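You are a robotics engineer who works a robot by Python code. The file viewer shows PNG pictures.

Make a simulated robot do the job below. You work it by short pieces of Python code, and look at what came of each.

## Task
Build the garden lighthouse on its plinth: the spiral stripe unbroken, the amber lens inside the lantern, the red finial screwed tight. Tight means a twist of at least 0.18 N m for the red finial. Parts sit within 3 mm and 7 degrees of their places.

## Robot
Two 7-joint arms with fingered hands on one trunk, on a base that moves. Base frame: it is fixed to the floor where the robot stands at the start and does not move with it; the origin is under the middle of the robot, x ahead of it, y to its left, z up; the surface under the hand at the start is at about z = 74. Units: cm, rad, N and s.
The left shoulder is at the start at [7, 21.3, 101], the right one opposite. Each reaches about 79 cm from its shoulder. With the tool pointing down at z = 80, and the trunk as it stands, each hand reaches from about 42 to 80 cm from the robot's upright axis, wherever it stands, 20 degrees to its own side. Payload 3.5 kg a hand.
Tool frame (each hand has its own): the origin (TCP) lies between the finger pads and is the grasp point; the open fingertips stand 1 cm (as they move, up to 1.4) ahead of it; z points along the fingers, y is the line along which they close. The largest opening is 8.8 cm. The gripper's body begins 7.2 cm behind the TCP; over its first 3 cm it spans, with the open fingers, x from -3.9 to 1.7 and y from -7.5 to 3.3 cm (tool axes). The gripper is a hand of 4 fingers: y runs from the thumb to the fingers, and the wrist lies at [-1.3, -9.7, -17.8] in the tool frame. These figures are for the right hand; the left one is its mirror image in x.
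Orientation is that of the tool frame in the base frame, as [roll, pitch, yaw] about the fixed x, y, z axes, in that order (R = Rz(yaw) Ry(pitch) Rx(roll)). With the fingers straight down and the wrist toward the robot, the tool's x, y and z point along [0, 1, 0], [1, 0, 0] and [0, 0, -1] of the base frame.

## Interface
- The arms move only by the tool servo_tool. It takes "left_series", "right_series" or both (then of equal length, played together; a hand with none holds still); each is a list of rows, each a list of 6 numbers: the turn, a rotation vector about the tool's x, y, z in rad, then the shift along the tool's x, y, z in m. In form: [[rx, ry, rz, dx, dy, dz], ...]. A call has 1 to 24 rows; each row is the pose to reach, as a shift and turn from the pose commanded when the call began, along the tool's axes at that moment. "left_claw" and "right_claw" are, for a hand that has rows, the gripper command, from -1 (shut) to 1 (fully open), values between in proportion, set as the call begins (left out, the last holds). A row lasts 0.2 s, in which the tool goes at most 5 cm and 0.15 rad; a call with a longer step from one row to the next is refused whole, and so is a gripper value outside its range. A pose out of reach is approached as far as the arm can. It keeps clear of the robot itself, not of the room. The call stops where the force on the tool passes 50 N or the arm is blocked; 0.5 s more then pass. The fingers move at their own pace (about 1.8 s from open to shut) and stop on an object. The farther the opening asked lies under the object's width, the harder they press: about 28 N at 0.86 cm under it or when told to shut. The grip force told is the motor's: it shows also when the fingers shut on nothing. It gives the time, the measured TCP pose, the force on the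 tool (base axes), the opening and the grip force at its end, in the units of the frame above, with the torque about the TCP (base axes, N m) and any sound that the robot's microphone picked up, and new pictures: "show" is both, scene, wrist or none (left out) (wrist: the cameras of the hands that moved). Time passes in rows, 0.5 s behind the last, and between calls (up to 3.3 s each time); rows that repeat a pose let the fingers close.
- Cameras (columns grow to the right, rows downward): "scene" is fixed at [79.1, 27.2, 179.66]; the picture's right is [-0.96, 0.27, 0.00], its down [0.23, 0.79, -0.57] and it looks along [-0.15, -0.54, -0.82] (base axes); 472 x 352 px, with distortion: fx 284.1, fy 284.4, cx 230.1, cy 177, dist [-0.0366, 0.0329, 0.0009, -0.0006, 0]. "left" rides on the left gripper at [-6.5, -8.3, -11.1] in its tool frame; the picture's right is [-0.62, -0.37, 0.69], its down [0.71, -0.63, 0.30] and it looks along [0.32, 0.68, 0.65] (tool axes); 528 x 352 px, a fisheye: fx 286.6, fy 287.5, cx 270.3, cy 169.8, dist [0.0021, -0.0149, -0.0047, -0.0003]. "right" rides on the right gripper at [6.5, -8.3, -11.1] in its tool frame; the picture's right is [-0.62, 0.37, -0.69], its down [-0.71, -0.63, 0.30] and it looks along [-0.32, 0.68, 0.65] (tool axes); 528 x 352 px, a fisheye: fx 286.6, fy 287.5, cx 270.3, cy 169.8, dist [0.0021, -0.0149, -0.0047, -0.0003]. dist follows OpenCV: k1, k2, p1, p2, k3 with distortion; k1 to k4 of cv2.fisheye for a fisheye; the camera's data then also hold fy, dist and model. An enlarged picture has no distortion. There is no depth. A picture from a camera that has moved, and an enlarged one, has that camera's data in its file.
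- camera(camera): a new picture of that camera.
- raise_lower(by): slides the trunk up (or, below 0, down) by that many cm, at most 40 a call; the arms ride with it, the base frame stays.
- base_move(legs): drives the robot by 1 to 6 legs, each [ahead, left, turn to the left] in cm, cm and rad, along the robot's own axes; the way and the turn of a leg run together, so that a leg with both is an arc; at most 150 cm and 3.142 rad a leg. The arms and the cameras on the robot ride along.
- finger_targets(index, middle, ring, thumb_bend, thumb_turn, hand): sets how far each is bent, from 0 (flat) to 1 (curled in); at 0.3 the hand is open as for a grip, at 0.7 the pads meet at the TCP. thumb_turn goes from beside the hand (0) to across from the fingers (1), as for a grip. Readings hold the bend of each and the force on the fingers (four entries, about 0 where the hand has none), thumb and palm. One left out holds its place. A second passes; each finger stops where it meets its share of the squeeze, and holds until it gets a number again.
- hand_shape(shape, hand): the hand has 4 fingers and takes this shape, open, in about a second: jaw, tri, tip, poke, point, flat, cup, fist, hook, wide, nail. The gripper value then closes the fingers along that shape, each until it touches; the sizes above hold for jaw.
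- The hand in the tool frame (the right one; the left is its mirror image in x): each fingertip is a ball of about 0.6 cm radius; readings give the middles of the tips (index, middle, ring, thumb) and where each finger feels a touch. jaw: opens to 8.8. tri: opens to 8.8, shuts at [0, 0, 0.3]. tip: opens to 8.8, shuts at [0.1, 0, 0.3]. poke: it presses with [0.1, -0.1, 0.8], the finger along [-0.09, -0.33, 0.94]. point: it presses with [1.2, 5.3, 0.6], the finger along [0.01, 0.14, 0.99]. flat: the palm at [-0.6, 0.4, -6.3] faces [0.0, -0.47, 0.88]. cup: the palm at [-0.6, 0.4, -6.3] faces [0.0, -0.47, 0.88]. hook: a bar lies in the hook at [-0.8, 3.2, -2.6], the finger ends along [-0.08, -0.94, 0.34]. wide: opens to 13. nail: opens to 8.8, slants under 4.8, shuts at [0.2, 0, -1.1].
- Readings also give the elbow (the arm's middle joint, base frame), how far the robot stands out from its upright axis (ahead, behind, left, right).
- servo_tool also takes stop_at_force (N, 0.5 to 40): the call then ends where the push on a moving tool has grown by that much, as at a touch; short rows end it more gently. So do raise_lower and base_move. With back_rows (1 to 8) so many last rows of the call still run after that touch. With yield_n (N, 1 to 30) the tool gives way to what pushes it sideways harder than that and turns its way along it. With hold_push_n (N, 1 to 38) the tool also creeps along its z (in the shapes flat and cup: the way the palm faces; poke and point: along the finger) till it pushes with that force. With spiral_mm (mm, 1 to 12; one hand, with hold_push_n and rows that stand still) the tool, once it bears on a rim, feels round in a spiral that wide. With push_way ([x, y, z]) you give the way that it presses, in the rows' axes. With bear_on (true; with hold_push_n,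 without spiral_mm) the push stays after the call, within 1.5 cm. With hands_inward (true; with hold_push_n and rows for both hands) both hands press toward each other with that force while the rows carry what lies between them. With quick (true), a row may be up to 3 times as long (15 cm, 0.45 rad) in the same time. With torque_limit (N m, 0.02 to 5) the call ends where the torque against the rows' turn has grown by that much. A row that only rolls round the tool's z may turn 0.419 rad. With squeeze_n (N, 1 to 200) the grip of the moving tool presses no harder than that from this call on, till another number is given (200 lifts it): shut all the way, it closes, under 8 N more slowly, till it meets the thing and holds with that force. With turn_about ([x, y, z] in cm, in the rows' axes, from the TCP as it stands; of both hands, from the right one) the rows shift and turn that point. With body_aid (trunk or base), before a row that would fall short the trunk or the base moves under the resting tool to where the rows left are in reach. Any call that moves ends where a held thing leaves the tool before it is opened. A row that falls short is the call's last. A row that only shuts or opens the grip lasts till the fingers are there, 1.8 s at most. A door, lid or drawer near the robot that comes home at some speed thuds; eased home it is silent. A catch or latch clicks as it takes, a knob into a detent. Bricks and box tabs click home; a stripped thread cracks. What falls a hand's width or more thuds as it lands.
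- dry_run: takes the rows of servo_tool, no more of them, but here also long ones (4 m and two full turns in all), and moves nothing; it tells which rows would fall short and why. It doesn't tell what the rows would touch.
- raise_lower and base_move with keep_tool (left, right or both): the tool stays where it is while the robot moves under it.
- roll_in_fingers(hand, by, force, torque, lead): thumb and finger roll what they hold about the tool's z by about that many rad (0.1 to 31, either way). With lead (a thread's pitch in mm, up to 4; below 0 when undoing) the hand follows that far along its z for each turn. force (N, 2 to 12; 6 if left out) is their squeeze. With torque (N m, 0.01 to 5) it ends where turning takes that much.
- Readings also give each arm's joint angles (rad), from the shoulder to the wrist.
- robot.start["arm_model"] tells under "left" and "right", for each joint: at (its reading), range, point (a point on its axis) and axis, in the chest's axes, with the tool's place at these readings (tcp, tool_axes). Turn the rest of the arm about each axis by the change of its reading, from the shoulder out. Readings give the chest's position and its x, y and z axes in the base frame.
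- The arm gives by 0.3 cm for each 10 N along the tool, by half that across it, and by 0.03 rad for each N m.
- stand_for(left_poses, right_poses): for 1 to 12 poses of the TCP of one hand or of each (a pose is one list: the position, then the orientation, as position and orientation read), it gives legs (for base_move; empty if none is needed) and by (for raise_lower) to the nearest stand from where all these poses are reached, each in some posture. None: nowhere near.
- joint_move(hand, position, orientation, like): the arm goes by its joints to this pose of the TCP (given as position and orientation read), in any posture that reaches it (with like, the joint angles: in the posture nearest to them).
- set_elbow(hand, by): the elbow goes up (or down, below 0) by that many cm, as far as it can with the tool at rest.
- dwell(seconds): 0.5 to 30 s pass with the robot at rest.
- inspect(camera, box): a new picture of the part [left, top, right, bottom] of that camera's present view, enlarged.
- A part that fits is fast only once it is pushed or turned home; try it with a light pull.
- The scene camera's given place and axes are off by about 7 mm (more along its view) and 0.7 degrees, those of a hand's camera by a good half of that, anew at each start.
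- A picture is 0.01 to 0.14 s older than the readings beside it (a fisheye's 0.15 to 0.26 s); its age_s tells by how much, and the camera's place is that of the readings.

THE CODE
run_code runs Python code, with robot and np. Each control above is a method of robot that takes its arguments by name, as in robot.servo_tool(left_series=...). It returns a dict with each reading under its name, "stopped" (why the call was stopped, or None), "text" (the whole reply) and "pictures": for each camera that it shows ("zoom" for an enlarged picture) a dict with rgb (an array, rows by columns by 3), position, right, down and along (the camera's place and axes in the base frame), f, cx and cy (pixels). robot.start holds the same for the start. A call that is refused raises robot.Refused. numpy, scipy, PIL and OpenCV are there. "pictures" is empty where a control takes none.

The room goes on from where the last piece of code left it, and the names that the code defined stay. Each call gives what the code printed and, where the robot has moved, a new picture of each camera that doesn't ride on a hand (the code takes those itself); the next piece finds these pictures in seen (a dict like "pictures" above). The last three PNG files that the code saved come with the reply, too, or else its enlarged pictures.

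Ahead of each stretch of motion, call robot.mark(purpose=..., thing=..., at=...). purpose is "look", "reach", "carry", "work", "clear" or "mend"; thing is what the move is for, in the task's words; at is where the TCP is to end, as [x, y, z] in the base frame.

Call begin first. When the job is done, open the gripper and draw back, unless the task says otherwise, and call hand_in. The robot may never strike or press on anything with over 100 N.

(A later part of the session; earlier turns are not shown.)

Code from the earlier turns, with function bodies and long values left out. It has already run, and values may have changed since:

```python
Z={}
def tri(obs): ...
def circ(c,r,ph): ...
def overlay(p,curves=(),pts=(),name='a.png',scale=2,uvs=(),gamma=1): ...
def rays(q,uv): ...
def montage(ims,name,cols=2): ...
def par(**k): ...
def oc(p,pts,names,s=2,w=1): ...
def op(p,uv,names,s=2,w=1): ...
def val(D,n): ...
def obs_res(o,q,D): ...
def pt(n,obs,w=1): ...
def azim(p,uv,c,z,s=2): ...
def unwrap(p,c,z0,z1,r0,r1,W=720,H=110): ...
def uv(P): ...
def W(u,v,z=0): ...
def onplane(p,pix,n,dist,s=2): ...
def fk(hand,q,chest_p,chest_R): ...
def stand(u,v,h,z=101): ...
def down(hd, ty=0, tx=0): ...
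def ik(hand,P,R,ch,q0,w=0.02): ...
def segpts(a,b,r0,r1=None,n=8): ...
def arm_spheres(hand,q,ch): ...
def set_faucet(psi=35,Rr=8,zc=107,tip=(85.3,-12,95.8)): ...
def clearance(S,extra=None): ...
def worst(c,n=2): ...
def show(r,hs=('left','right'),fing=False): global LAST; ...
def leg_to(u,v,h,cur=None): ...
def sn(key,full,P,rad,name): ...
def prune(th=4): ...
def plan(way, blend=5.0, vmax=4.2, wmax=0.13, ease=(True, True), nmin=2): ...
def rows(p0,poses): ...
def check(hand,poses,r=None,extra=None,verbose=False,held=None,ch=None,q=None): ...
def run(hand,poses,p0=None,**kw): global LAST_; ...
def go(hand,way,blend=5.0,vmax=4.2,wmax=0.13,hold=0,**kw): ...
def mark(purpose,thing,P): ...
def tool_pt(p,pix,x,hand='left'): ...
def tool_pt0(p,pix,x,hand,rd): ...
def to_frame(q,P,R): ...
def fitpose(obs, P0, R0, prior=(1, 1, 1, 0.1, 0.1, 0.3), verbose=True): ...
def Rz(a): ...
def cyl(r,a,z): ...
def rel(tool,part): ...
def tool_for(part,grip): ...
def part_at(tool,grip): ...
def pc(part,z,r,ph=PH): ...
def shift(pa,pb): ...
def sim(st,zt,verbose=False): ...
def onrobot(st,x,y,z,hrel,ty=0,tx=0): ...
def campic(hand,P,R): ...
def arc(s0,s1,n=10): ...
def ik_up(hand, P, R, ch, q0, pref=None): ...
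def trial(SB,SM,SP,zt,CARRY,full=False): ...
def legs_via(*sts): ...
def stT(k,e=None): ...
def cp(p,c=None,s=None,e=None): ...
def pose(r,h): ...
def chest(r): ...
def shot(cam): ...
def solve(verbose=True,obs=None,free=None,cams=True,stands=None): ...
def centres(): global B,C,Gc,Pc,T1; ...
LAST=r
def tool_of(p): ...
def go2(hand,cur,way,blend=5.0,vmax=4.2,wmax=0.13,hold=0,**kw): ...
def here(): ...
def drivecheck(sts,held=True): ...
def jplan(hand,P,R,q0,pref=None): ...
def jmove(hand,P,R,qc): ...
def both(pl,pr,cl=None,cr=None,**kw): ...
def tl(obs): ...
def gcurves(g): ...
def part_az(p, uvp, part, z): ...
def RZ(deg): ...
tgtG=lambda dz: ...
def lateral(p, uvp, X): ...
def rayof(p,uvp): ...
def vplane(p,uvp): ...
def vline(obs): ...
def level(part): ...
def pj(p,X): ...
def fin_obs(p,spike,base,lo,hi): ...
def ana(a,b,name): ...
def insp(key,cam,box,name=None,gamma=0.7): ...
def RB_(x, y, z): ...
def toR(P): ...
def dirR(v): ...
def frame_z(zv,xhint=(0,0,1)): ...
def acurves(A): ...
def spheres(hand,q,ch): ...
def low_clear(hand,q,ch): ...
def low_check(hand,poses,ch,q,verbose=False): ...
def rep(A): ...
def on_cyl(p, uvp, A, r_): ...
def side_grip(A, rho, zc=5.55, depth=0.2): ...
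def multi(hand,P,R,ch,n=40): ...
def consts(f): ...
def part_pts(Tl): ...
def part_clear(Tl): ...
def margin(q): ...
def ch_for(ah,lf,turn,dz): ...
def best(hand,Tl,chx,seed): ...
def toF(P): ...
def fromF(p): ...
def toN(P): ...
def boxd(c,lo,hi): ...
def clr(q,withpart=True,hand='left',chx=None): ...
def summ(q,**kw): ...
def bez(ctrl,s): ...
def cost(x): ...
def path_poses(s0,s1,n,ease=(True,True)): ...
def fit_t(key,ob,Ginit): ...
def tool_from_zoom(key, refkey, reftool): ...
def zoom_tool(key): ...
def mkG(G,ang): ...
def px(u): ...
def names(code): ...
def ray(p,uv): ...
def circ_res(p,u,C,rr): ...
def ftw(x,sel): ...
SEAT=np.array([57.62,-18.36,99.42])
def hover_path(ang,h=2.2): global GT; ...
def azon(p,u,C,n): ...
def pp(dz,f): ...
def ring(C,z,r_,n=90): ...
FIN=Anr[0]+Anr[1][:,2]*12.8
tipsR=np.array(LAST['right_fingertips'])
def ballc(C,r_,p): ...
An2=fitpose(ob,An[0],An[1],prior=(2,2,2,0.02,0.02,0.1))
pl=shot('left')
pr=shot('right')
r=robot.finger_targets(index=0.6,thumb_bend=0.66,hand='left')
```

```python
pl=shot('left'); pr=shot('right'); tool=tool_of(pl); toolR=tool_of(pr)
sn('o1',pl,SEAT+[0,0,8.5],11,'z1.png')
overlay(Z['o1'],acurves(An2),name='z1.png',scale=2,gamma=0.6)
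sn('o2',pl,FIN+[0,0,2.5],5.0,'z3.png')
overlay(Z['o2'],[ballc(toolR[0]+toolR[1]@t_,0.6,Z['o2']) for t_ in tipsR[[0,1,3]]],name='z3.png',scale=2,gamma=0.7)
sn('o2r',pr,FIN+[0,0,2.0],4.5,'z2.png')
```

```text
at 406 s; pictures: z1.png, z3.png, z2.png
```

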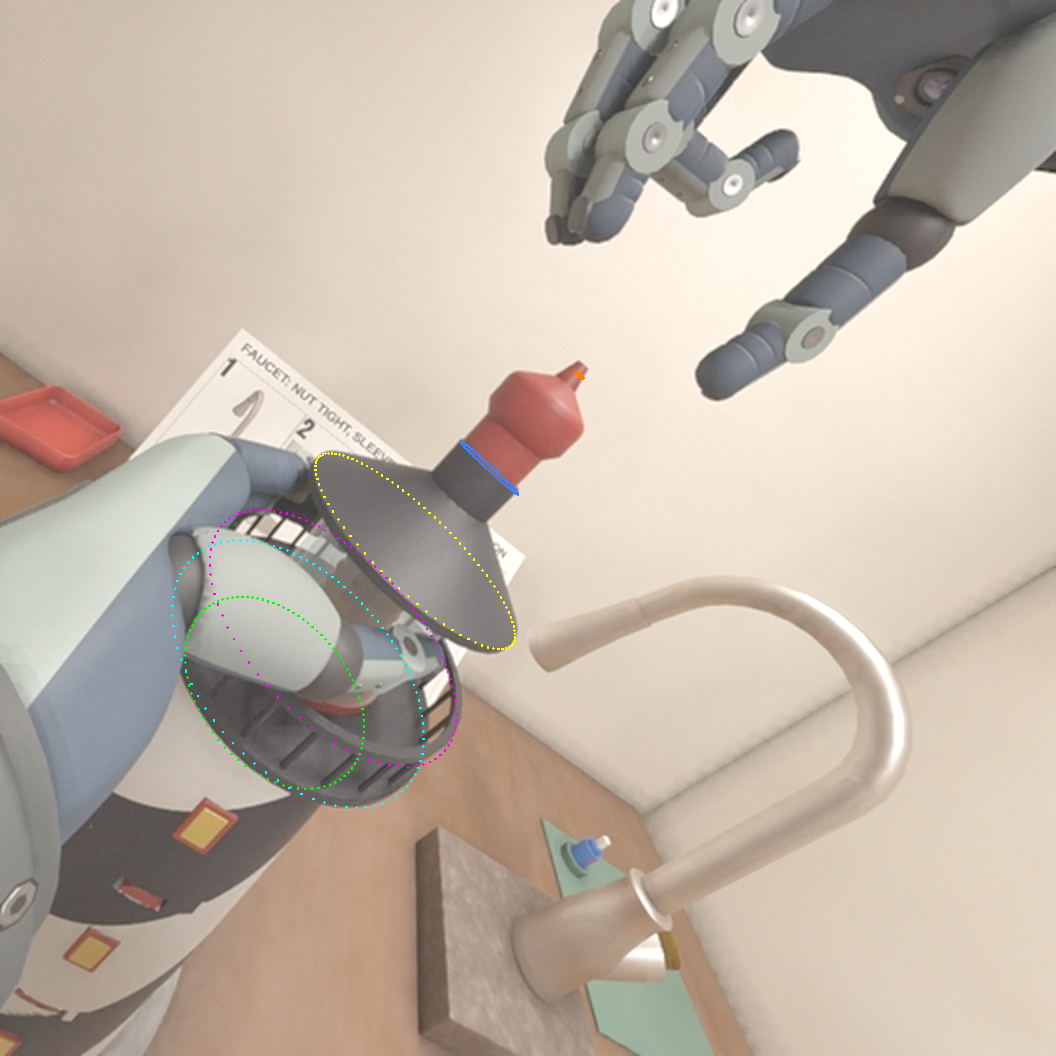

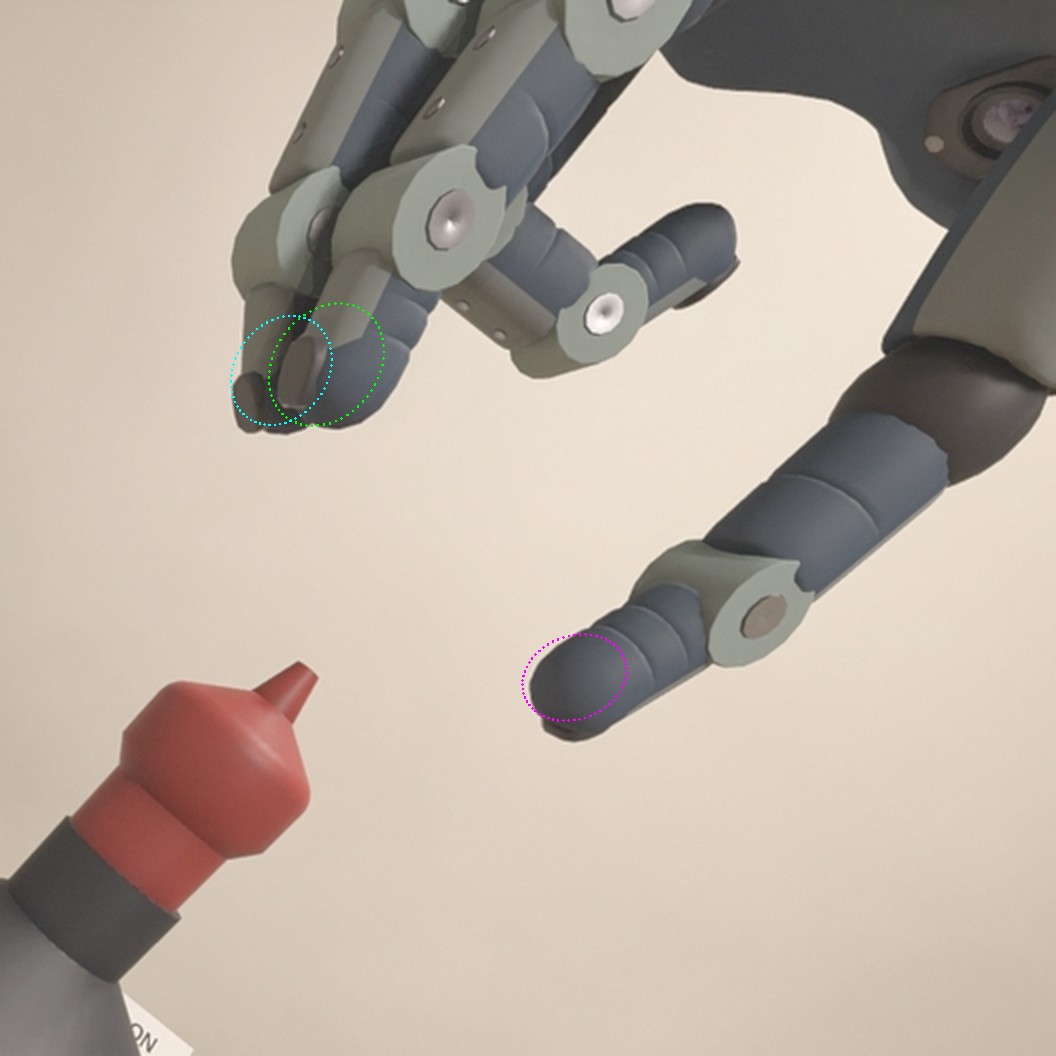

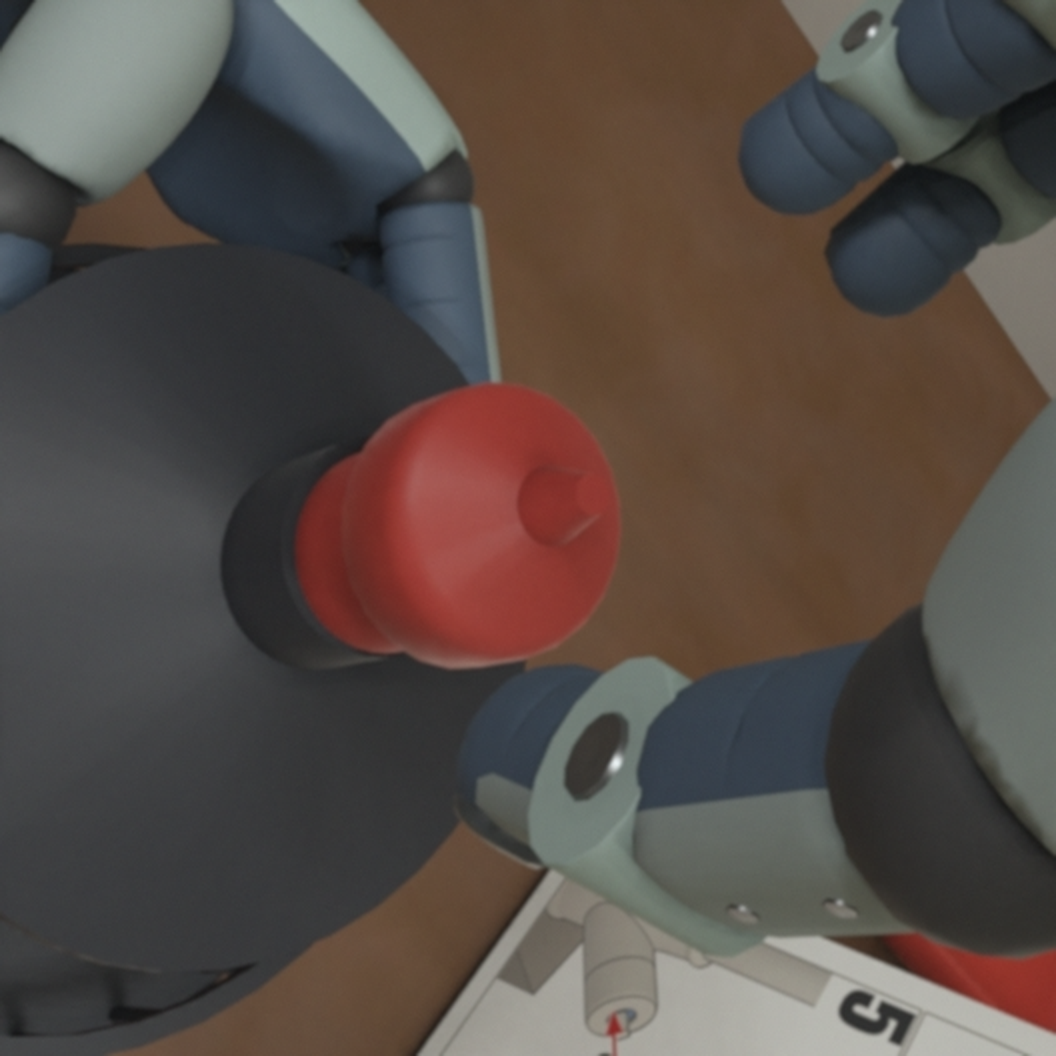

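```python
X,res_=tri([(cp(Z['o2']),(298,666),2),(cp(Z['o2r']),(596,493),2)])
spk=toolR[1].T@(X-toolR[0]); print(X,res_,spk.round(2))
dx,dy,dz_=spk[0],spk[1]-0.1,spk[2]+1.8-0.3
mark('reach','red finial',toolR[0]+toolR[1]@np.array([dx,dy,dz_]))
rws=[[0,0,0,dx/100*min(1,2*f_),dy/100*min(1,2*f_),dz_*f_/100] for f_ in (0.12,0.35,0.62,0.85,0.97,1,1)]
r=robot.servo_tool(right_series=rws)
show(r,('right',),True)
r=robot.servo_tool(right_series=[[0]*6]*3,right_claw=-1,squeeze_n=14)
show(r,('left','right'),True); print(r.get('right_mean force'),r.get('left_mean force'))
```

```text
[ 57.57 -18.28 114.32] [0.02, 0.02] [-0.34  0.08  2.63]
t 407.8 stopped: None base [ 9.39 15.9 ] 14.6 chest z 119.38 {}
  right uv [ 58.24  15.27 112.75] hd 99.9 z [-0. -0. -1.] F [0.4, -0.3, 1.2] M [-0.04, -0.03, -0.02] w 4.87 grip 0.0 q [2.601, -0.024, -0.291, 1.651, -1.164, -0.674, -0.833] elb [ 38.88   1.48 143.37]
   tips [[0.71, 3.04, 0.42], [-0.73, 2.98, 0.3], [-2.03, -0.58, -4.63], [0.02, -3.12, 0.29]] bend [0.48, 0.48, 0.95, 0.47, 1.0] ff [0.0, 0.1, 0.0, 0.0, 0.1, 0.1] {}
t 410.1 stopped: None base [ 9.39 15.9 ] 14.6 chest z 119.39 {}
  left uv [ 57.72  15.33 105.2 ] hd 33.1 z [ 0.55 -0.84  0.01] F [1.3, -1.4, -0.1] M [0.03, 0.0, 0.01] w 4.23 grip 11.7 q [0.653, 0.307, 1.758, 2.037, -0.731, 0.684, -1.239] elb [27.15 48.76 96.84]
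   tips [[-0.68, 3.73, 0.3], [0.98, 3.8, 0.34], [2.7, 8.25, -1.98], [-0.07, -1.85, 0.31]] bend [0.4, 0.41, 0.0, 0.61, 0.99] ff [6.1, 6.5, 0.1, 0.0, 11.5, 0.0] {'left_touch': [[-0.67, 3.77, 0.24], [0.96, 3.84, 0.3], None, [-0.05, -1.7, 0.34]]}
  right uv [ 58.12  15.41 112.75] hd 100.0 z [-0. -0. -1.] F [-2.1, 0.2, 2.0] M [0.03, 0.0, 0.01] w 1.58 grip 10.8 q [2.602, -0.023, -0.291, 1.651, -1.166, -0.677, -0.831] elb [ 38.83   0.97 143.22]
   tips [[0.64, 0.67, 0.17], [-0.82, 1.5, 0.3], [-2.07, -0.56, -5.17], [0.22, -1.04, 0.09]] bend [0.7, 0.62, 1.0, 0.63, 1.0] ff [1.9, 4.9, 0.0, 0.1, 6.2, 0.0] {'right_touch': [[0.47, 0.76, 0.61], [-0.79, 1.41, 0.4], None, [0.01, -0.96, 0.34]]}
[-0.35, 0.46, 0.19] [-0.54, -0.38, 0.27]
at 410 s; pictures: scene
```

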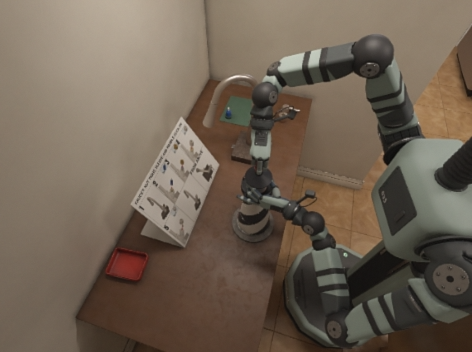

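```python
pl=shot('left'); pr=shot('right')
sn('p2',pl,FIN+[0,0,0.5],5.0,'z1.png')
sn('p2r',pr,FIN+[0,0,0.5],4.0,'z2.png')
```

```text
at 410 s; pictures: z1.png, z2.png
```

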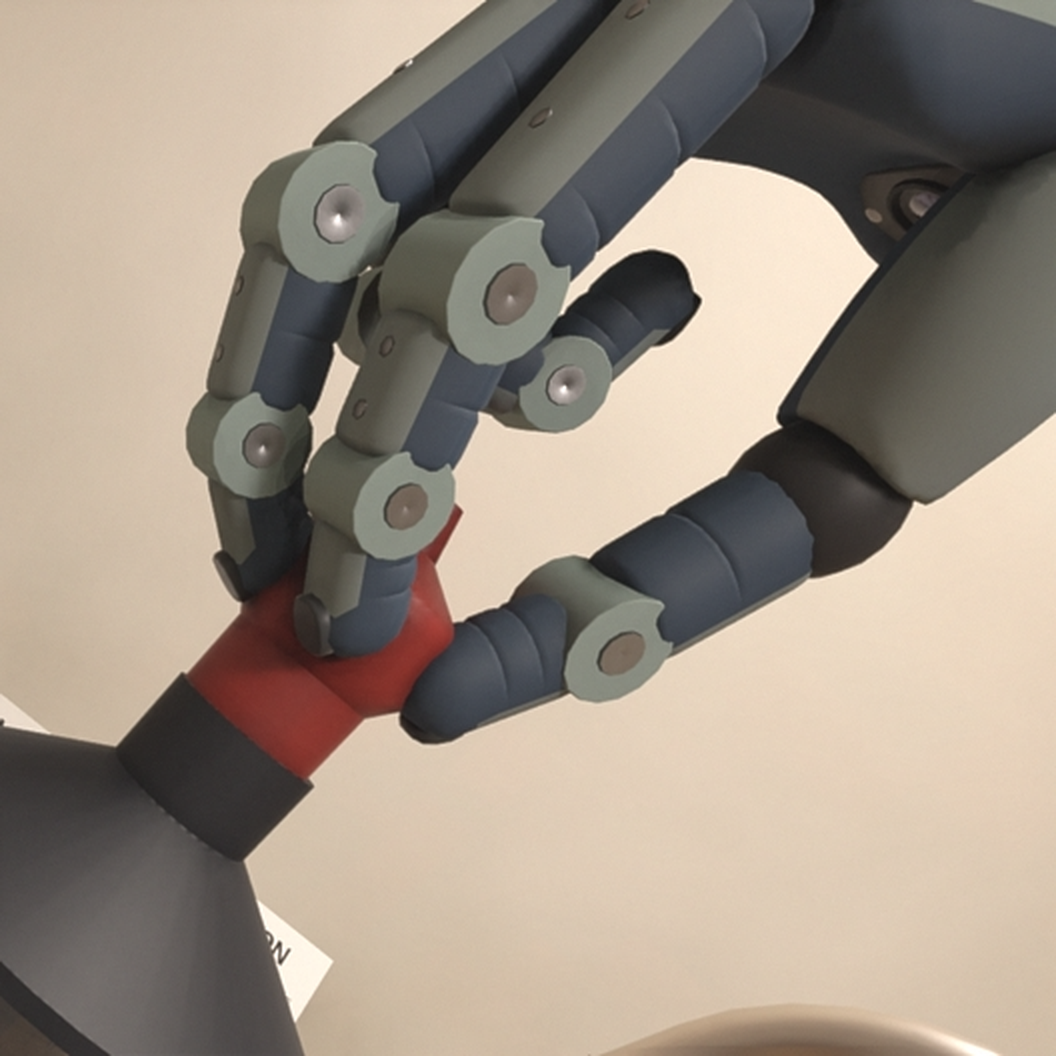

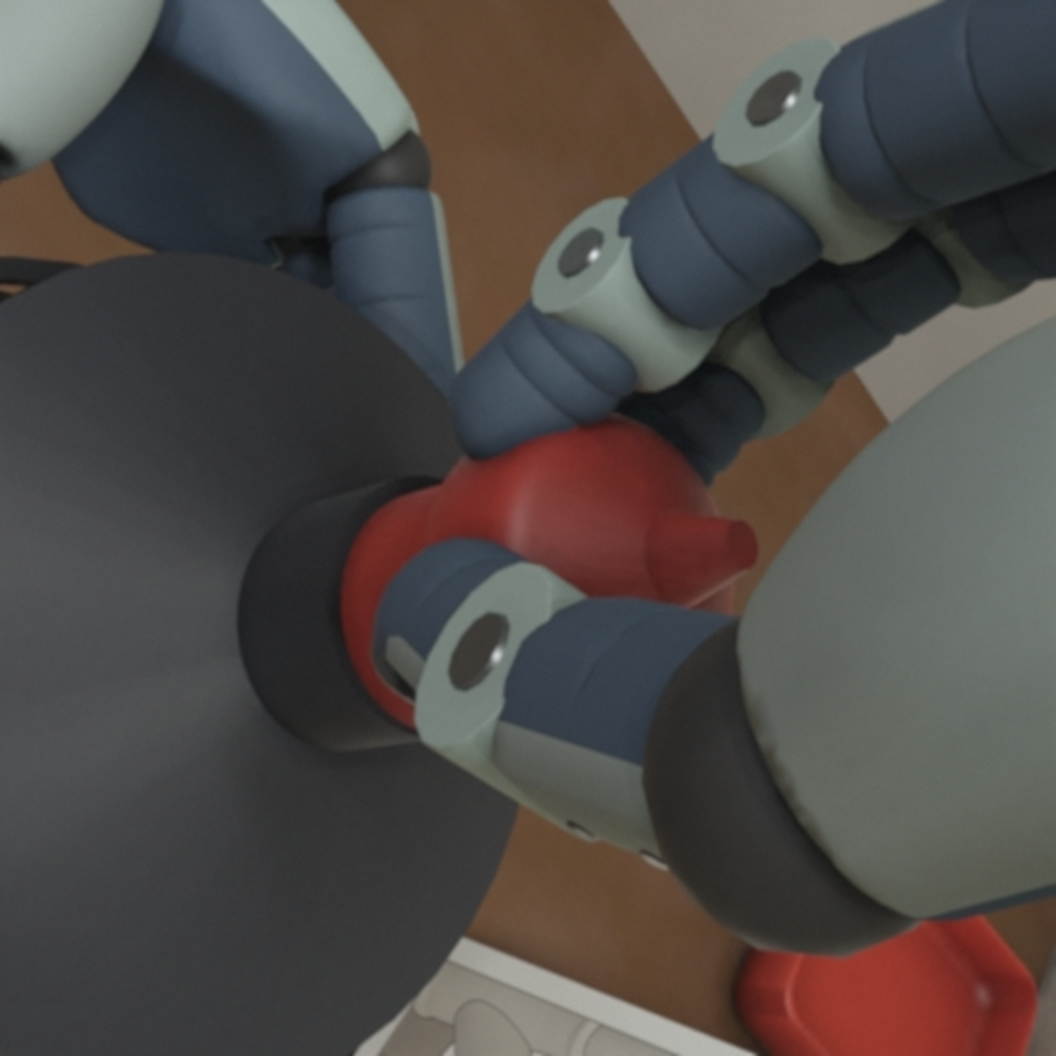

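```python
mark('mend','red finial (centre the grip)',pose(LAST,'right')[0]+pose(LAST,'right')[1]@np.array([-0.62,0.05,0.1]))
rws=[[0]*6,[0]*6]+[[0,0,0,-0.0062*f_,0.0005*f_,0.001*f_] for f_ in (0.3,0.7,1,1,1,1)]
r=robot.servo_tool(right_series=rws,right_claw=-0.1)
show(r,('left','right'),True); print(r.get('right_mean force'),r.get('left_mean force'))
```

```text
t 412.8 stopped: None base [ 9.39 15.9 ] 14.6 chest z 119.38 {}
  left uv [ 57.68  15.31 105.17] hd 33.1 z [ 0.55 -0.84  0.01] F [-0.2, -0.5, 0.2] M [0.0, -0.05, 0.03] w 4.23 grip 11.2 q [0.653, 0.309, 1.756, 2.039, -0.735, 0.682, -1.241] elb [26.75 48.45 97.05]
   tips [[-0.68, 3.73, 0.3], [0.98, 3.8, 0.34], [2.7, 8.25, -1.98], [-0.07, -1.85, 0.31]] bend [0.4, 0.41, 0.0, 0.6, 1.0] ff [5.2, 6.3, 0.1, 0.0, 12.2, 0.0] {'left_touch': [[-0.64, 3.82, 0.21], [1.08, 3.81, 0.32], None, [-0.14, -1.87, 0.27]]}
  right uv [ 58.83  15.83 112.49] hd 99.9 z [-0. -0. -1.] F [0.3, -0.1, -0.3] M [0.01, 0.02, 0.01] w 3.93 grip 0.0 q [2.58, -0.014, -0.281, 1.616, -1.161, -0.682, -0.817] elb [ 39.32   0.91 142.94]
   tips [[0.69, 2.48, 0.3], [-0.76, 2.6, 0.28], [-2.02, -0.65, -4.64], [0.04, -2.61, 0.24]] bend [0.52, 0.51, 0.95, 0.52, 1.0] ff [0.0, 0.0, 0.1, 0.0, 0.0, 0.1] {}
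[-0.06, -0.05, -0.06] [-0.63, 0.33, -0.16]
at 413 s; pictures: scene
```

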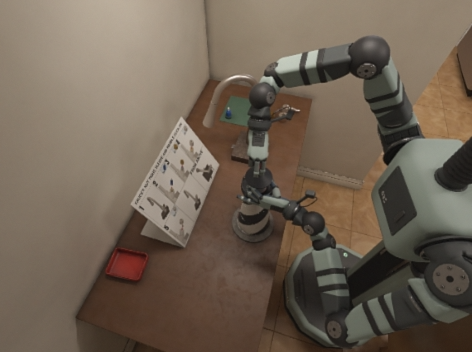

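```python
pl=shot('left'); pr=shot('right'); tool=tool_of(pl); toolR=tool_of(pr)
tipsR=np.array(LAST['right_fingertips'])
sn('q1',pl,SEAT+[0,0,2],14,'z1.png')
sn('q2',pl,FIN+[0,0,0.5],5.0,'z3.png')
overlay(Z['q2'],[ballc(toolR[0]+toolR[1]@t_,0.6,Z['q2']) for t_ in tipsR[[0,1,3]]],name='z3.png',scale=2,gamma=0.7)
sn('q2r',pr,FIN+[0,0,0.5],4.0,'z2.png')
def rcirc(z_,r_,c=(0,0.1)):
    a=np.linspace(0,2*np.pi,70); return toolR[0]+(toolR[1]@np.array([c[0]+r_*np.cos(a),c[1]+r_*np.sin(a),0*a+z_])).T
overlay(Z['q2r'],[rcirc(-1.6,0.2),rcirc(-0.25,1.4),rcirc(2.07,1.19),rcirc(3.45,1.19)],name='z2.png',scale=2,gamma=0.7)
```

```text
at 413 s; pictures: z1.png, z3.png, z2.png
```

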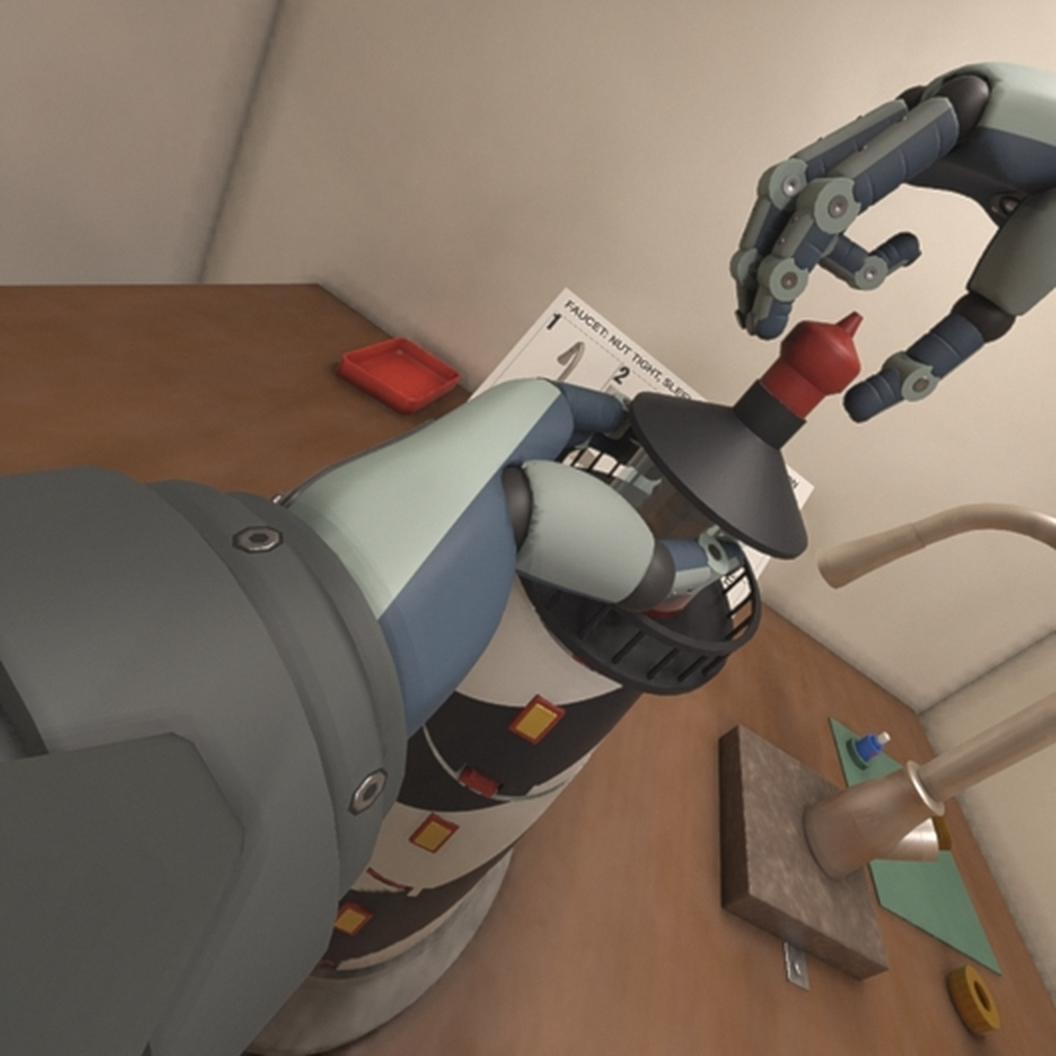

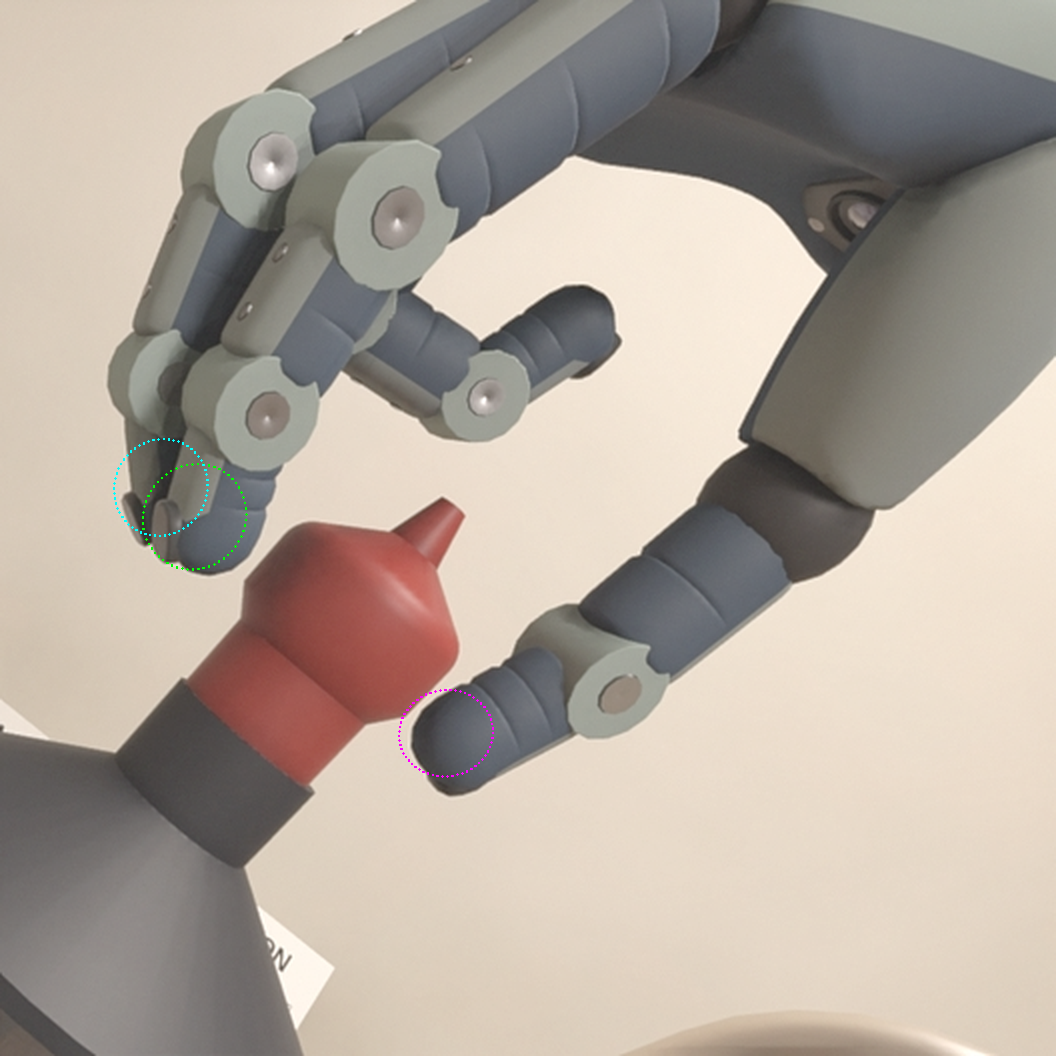

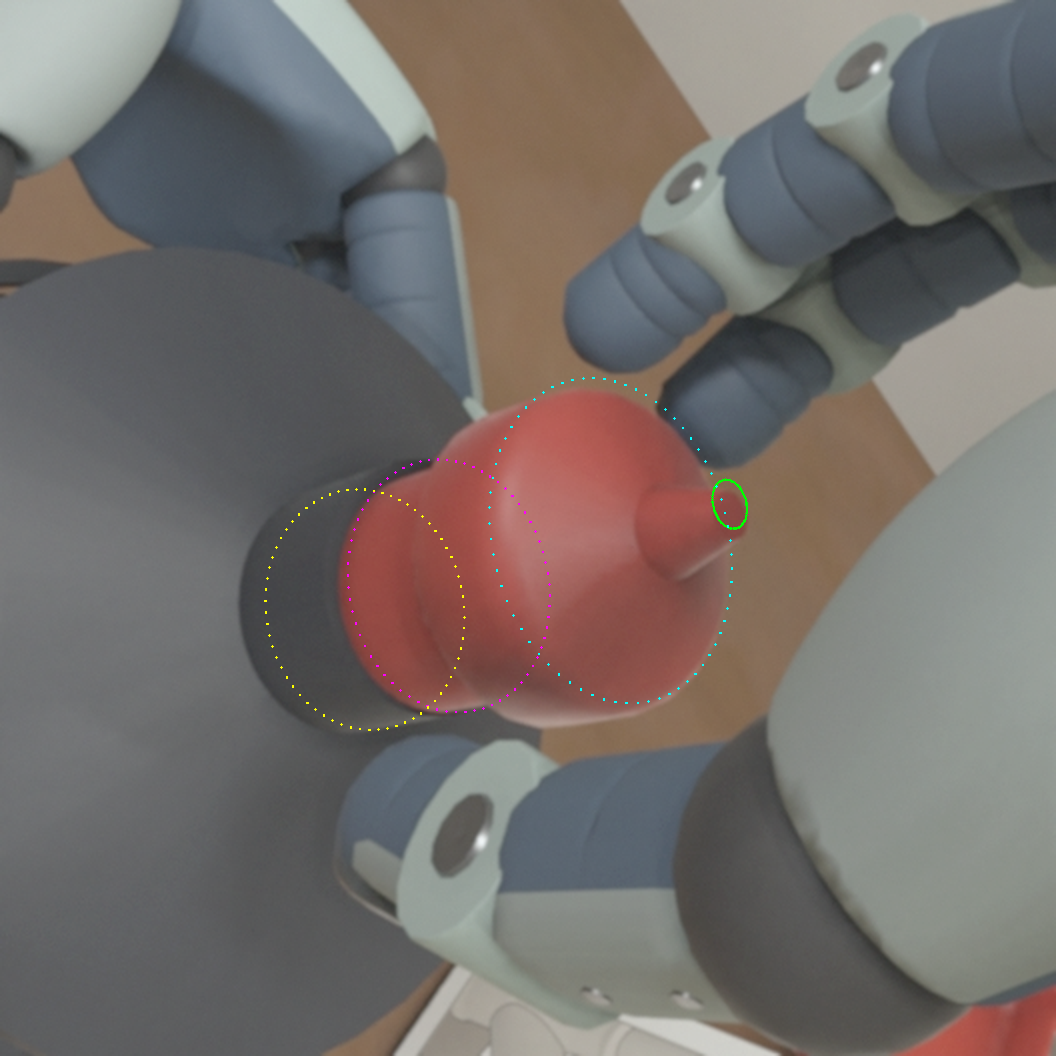

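```python
mark('reach','red finial',pose(LAST,'right')[0])
r=robot.servo_tool(right_series=[[0]*6]*4,right_claw=-1,squeeze_n=14)
show(r,('left','right'),True); print(r.get('right_mean force'),r.get('left_mean force'))
def circ3(pts):
    p=np.array(pts)[:,:2]; A_=2*(p[1:]-p[0]); b_=(p[1:]**2).sum(1)-(p[0]**2).sum(); c_=np.linalg.solve(A_,b_)
    return c_.round(2),round(float(np.linalg.norm(p[0]-c_)),2),np.degrees(np.arctan2(*(p-c_).T[::-1])).round(0)
def tch(r):
    t_=[x for x in r.get('right_touch',[]) if x is not None]
    return circ3(t_) if len(t_)==3 else t_
print(tch(r))
```

```text
t 414.7 stopped: None base [ 9.39 15.9 ] 14.6 chest z 119.38 {}
  left uv [ 57.66  15.32 105.17] hd 33.2 z [ 0.55 -0.84  0.  ] F [-1.5, 0.7, 0.2] M [0.0, -0.06, 0.05] w 4.21 grip 11.7 q [0.653, 0.309, 1.756, 2.039, -0.735, 0.682, -1.243] elb [26.75 48.45 97.05]
   tips [[-0.68, 3.73, 0.3], [0.98, 3.8, 0.34], [2.7, 8.25, -1.98], [-0.07, -1.85, 0.31]] bend [0.4, 0.41, 0.0, 0.6, 1.0] ff [5.0, 6.1, 0.1, 0.0, 12.4, 0.0] {'left_touch': [[-0.66, 3.71, 0.19], [1.0, 3.78, 0.31], None, [-0.12, -1.85, 0.34]]}
  right uv [ 58.83  15.83 112.49] hd 99.9 z [-0. -0. -1.] F [-0.5, 0.1, 1.2] M [0.04, 0.02, -0.07] w 2.04 grip 11.4 q [2.58, -0.014, -0.281, 1.616, -1.161, -0.682, -0.817] elb [ 39.32   0.91 142.94]
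   tips [[0.75, 1.6, 0.27], [-0.74, 1.43, 0.29], [-2.12, -0.56, -5.2], [0.03, -1.81, 0.19]] bend [0.61, 0.62, 0.99, 0.6, 1.0] ff [5.7, 4.1, 0.0, 0.0, 9.9, 0.0] {'right_touch': [[0.71, 1.23, 0.39], [-0.54, 1.21, 0.32], None, [-0.02, -1.35, 0.31]]}
[0.07, 0.09, 0.18] [-0.86, 0.36, -0.05]
(array([0.1 , 0.01]), 1.36, array([ 64., 118., -95.]))
at 415 s; pictures: scene
```

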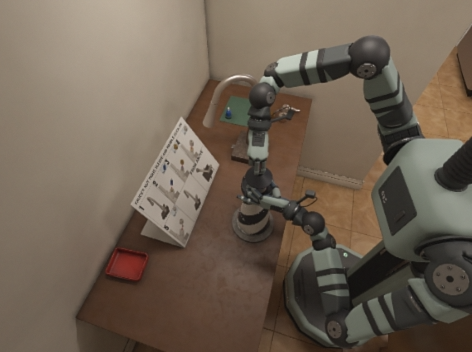

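```python
mark('work','red finial (screw tight)',pose(LAST,'right')[0])
def turn(a,step=0.03,lim=0.25,**kw):
    n=int(np.ceil(abs(a)/step)); rws=[[0,0,a*(i+1)/n,0,0,0] for i in range(n)]
    r=robot.servo_tool(right_series=rws,torque_limit=lim,**kw)
    show(r,('left','right'),True); print(tch(r),r.get('sound'),r.get('sounds'))
    return r
r=turn(0.15)
print([k for k in r.keys()])
```

```text
t 417.0 stopped: None base [ 9.39 15.9 ] 14.6 chest z 119.38 {}
  left uv [ 57.67  15.32 105.18] hd 33.0 z [ 0.54 -0.84  0.  ] F [-0.8, 1.0, 0.5] M [-0.01, -0.03, -0.12] w 4.21 grip 12.0 q [0.654, 0.311, 1.758, 2.039, -0.728, 0.682, -1.236] elb [26.98 48.88 96.88]
   tips [[-0.68, 3.73, 0.3], [0.98, 3.8, 0.34], [2.7, 8.25, -1.98], [-0.07, -1.85, 0.31]] bend [0.4, 0.41, 0.0, 0.6, 1.0] ff [5.6, 6.5, 0.1, 0.1, 12.5, 0.0] {'left_touch': [[-0.74, 3.74, 0.29], [1.03, 3.78, 0.26], None, [-0.12, -1.84, 0.29]]}
  right uv [ 58.71  15.72 112.47] hd 91.5 z [-0.  0. -1.] F [0.1, -0.7, -0.5] M [0.01, 0.01, 0.14] w 1.91 grip 13.8 q [2.635, -0.049, -0.304, 1.71, -1.098, -0.588, -0.77] elb [ 37.74   1.39 143.95]
   tips [[0.81, 1.48, 0.33], [-0.8, 1.45, 0.31], [-2.09, -0.34, -5.52], [-0.18, -1.76, 0.18]] bend [0.61, 0.62, 1.0, 0.6, 1.0] ff [7.8, 5.2, 0.0, 0.1, 13.2, 0.0] {'right_touch': [[0.62, 1.3, 0.4], [-0.58, 1.25, 0.31], None, [-0.08, -1.39, 0.3]]}
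(array([0.07, 0.01]), 1.4, array([ 67., 118., -96.])) None None
['stopped', 'text', 'clock', 'left_position', 'left_orientation', 'left_contact_force', 'left_moment', 'left_gripper_width', 'left_finger_force', 'left_shape', 'left_bend', 'left_finger forces', 'left_fingertips', 'left_touch', 'left_joint angles', 'left_elbow', 'right_position', 'right_orientation', 'right_contact_force', 'right_moment', 'right_gripper_width', 'right_finger_force', 'right_shape', 'right_bend', 'right_finger forces', 'right_fingertips', 'right_touch', 'right_joint angles', 'right_elbow', "right joints allow a turn about the tool's z of", 'trunk travel left (down, up)', 'robot x, y, heading', 'stands out', 'chest position', 'chest axes', 'pictures']
at 417 s; pictures: scene
```

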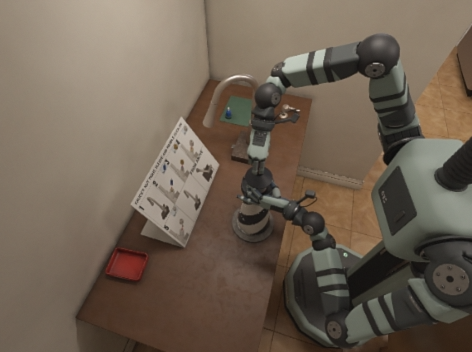

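```python
r=turn(0.2,step=0.03,lim=0.13)
print(r["right joints allow a turn about the tool's z of"])
```

```text
t 419.3 stopped: None base [ 9.39 15.9 ] 14.6 chest z 119.39 {}
  left uv [ 57.69  15.31 105.19] hd 33.1 z [ 0.55 -0.84  0.  ] F [0.6, -0.4, 1.2] M [0.0, -0.04, 0.02] w 4.21 grip 11.1 q [0.654, 0.307, 1.758, 2.037, -0.731, 0.682, -1.237] elb [26.74 48.73 96.88]
   tips [[-0.7, 3.89, 0.43], [0.98, 3.8, 0.34], [2.7, 8.25, -1.98], [-0.08, -1.86, 0.3]] bend [0.4, 0.41, 0.0, 0.6, 1.0] ff [5.3, 6.2, 0.1, 0.0, 10.9, 0.0] {'left_touch': [[-0.69, 3.85, 0.24], [1.05, 3.81, 0.27], None, [-0.14, -1.72, 0.33]]}
  right uv [ 58.73  15.66 112.77] hd 80.0 z [ 0.  0. -1.] F [-1.0, 1.0, 3.4] M [0.01, -0.01, -0.05] w 1.43 grip 14.3 q [2.707, -0.101, -0.321, 1.824, -1.011, -0.469, -0.682] elb [ 35.67   2.57 144.86]
   tips [[0.75, 1.02, 0.29], [-0.79, 1.36, 0.32], [-2.09, -0.34, -5.52], [0.38, -1.28, 0.16]] bend [0.66, 0.63, 1.0, 0.63, 0.99] ff [4.7, 8.2, 0.0, 0.0, 11.0, 0.1] {'right_touch': [[0.7, 0.99, 0.38], [-0.59, 1.24, 0.56], None, [0.4, -1.13, 0.22]]}
(array([-0.16,  0.03]), 1.29, array([ 48., 110., -64.])) None None
[0.524, -1.047]
at 419 s; pictures: scene
```

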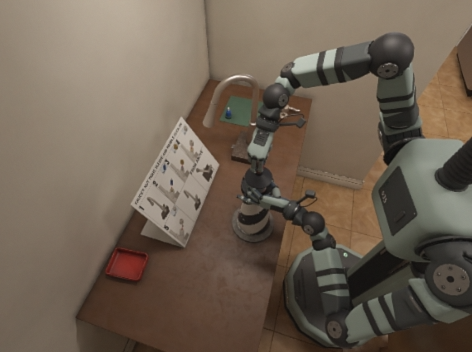

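```python
pl=shot('left'); pr=shot('right'); tool=tool_of(pl); toolR=tool_of(pr)
sn('r2',pl,FIN+[0,0,0.5],5.0,'z1.png')
sn('r2r',pr,FIN+[0,0,0.5],4.0,'z2.png')
sn('r1',pl,SEAT+[0,0,2],14,'z3.png')
print(r['text'][:200])
```

```text
clock: 419.3
left_position: [56.97, -18.22, 105.19]
left_orientation: [-0.408, 1.567, -1.968]
left_contact_force: [0.6, -0.4, 1.2]
left_moment: [0.0, -0.04, 0.02]
left_gripper_width: 4.21
left_finger_
at 419 s; pictures: z1.png, z2.png, z3.png
```

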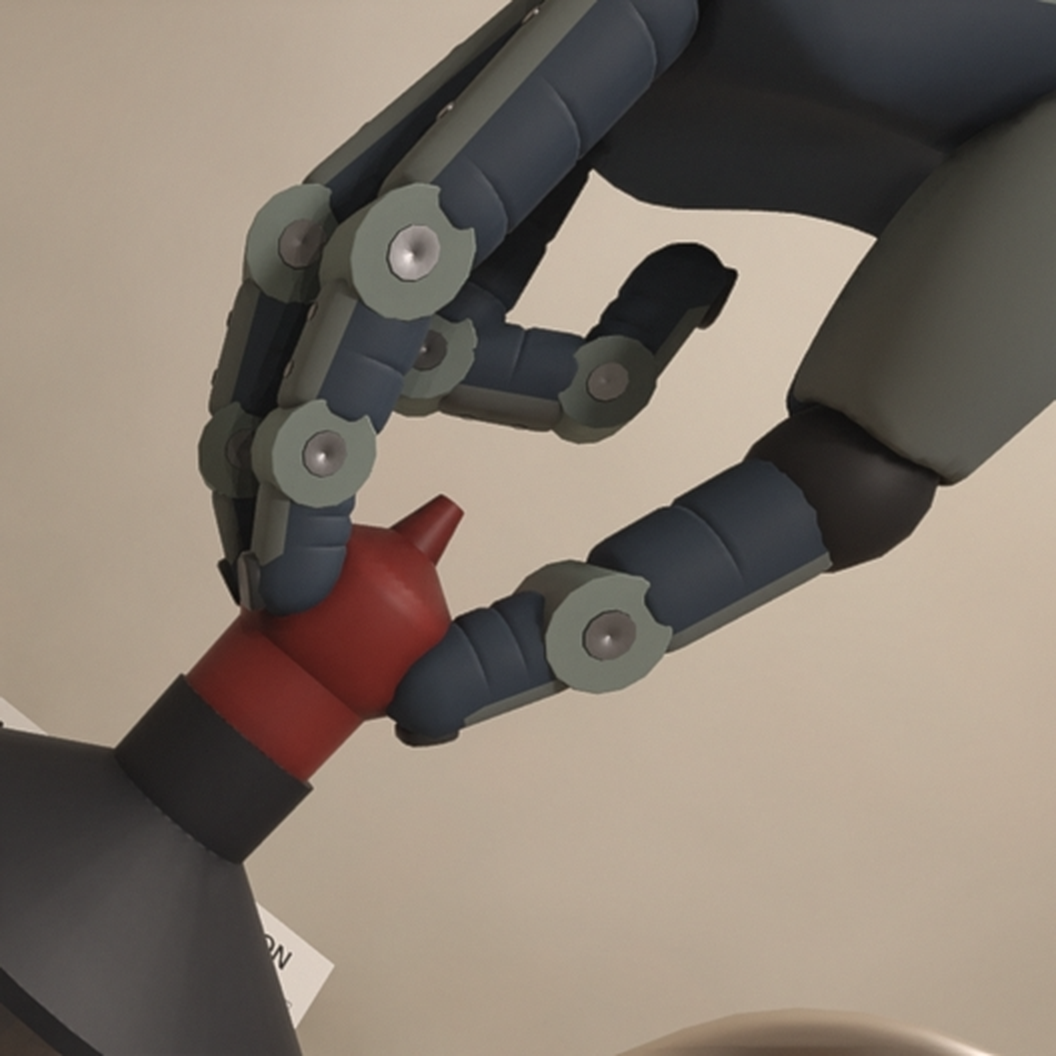

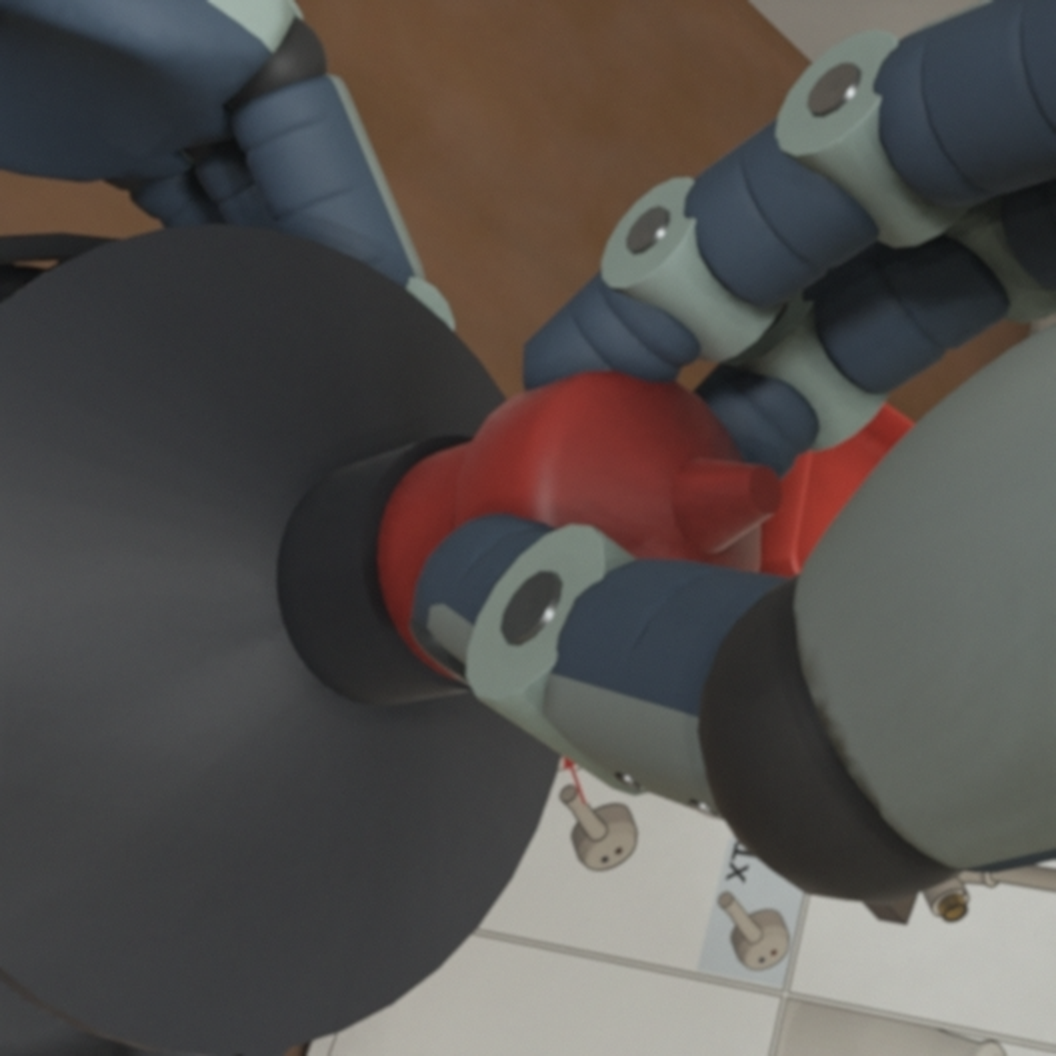

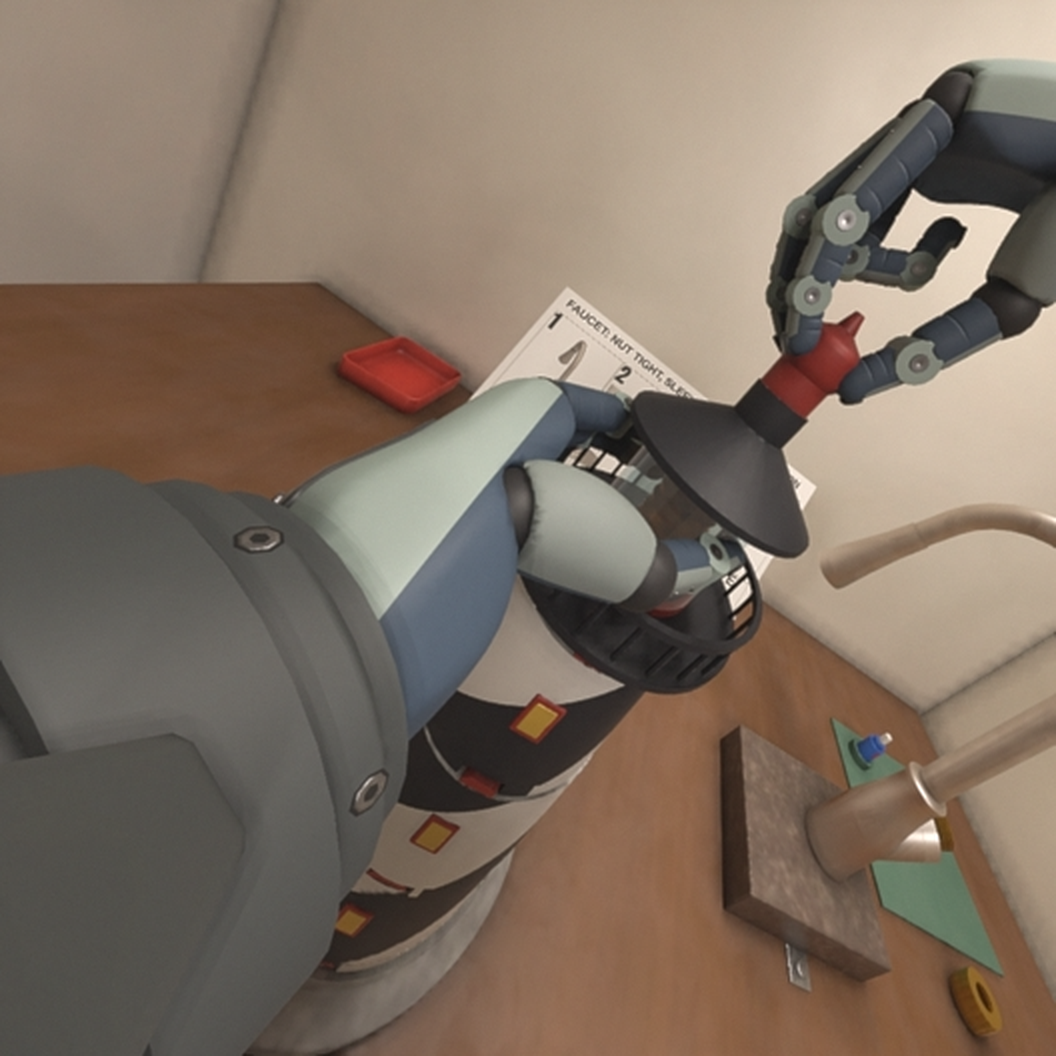

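```python
tipsR=np.array(LAST['right_fingertips'])
overlay(Z['r2'],[ballc(toolR[0]+toolR[1]@t_,0.6,Z['r2']) for t_ in tipsR[[0,1,3]]],name='z1.png',scale=2,gamma=0.7)
overlay(Z['r2r'],[rcirc(-1.6,0.2),rcirc(-0.25,1.4),rcirc(2.07,1.19),rcirc(3.45,1.19)]+[ballc(toolR[0]+toolR[1]@t_,0.6,Z['r2r']) for t_ in tipsR[[0,1,3]]],name='z2.png',scale=2,gamma=0.7)
X,res_=tri([(cp(Z['r2']),(452,502),2),(cp(Z['r2r']),(765,489),2)])
print(X,res_,(toolR[1].T@(X-toolR[0])).round(2))
```

```text
[ 58.02 -18.61 114.47] [0.03, 0.03] [-0.15 -0.16 -1.67]
at 419 s; pictures: z1.png, z2.png
```

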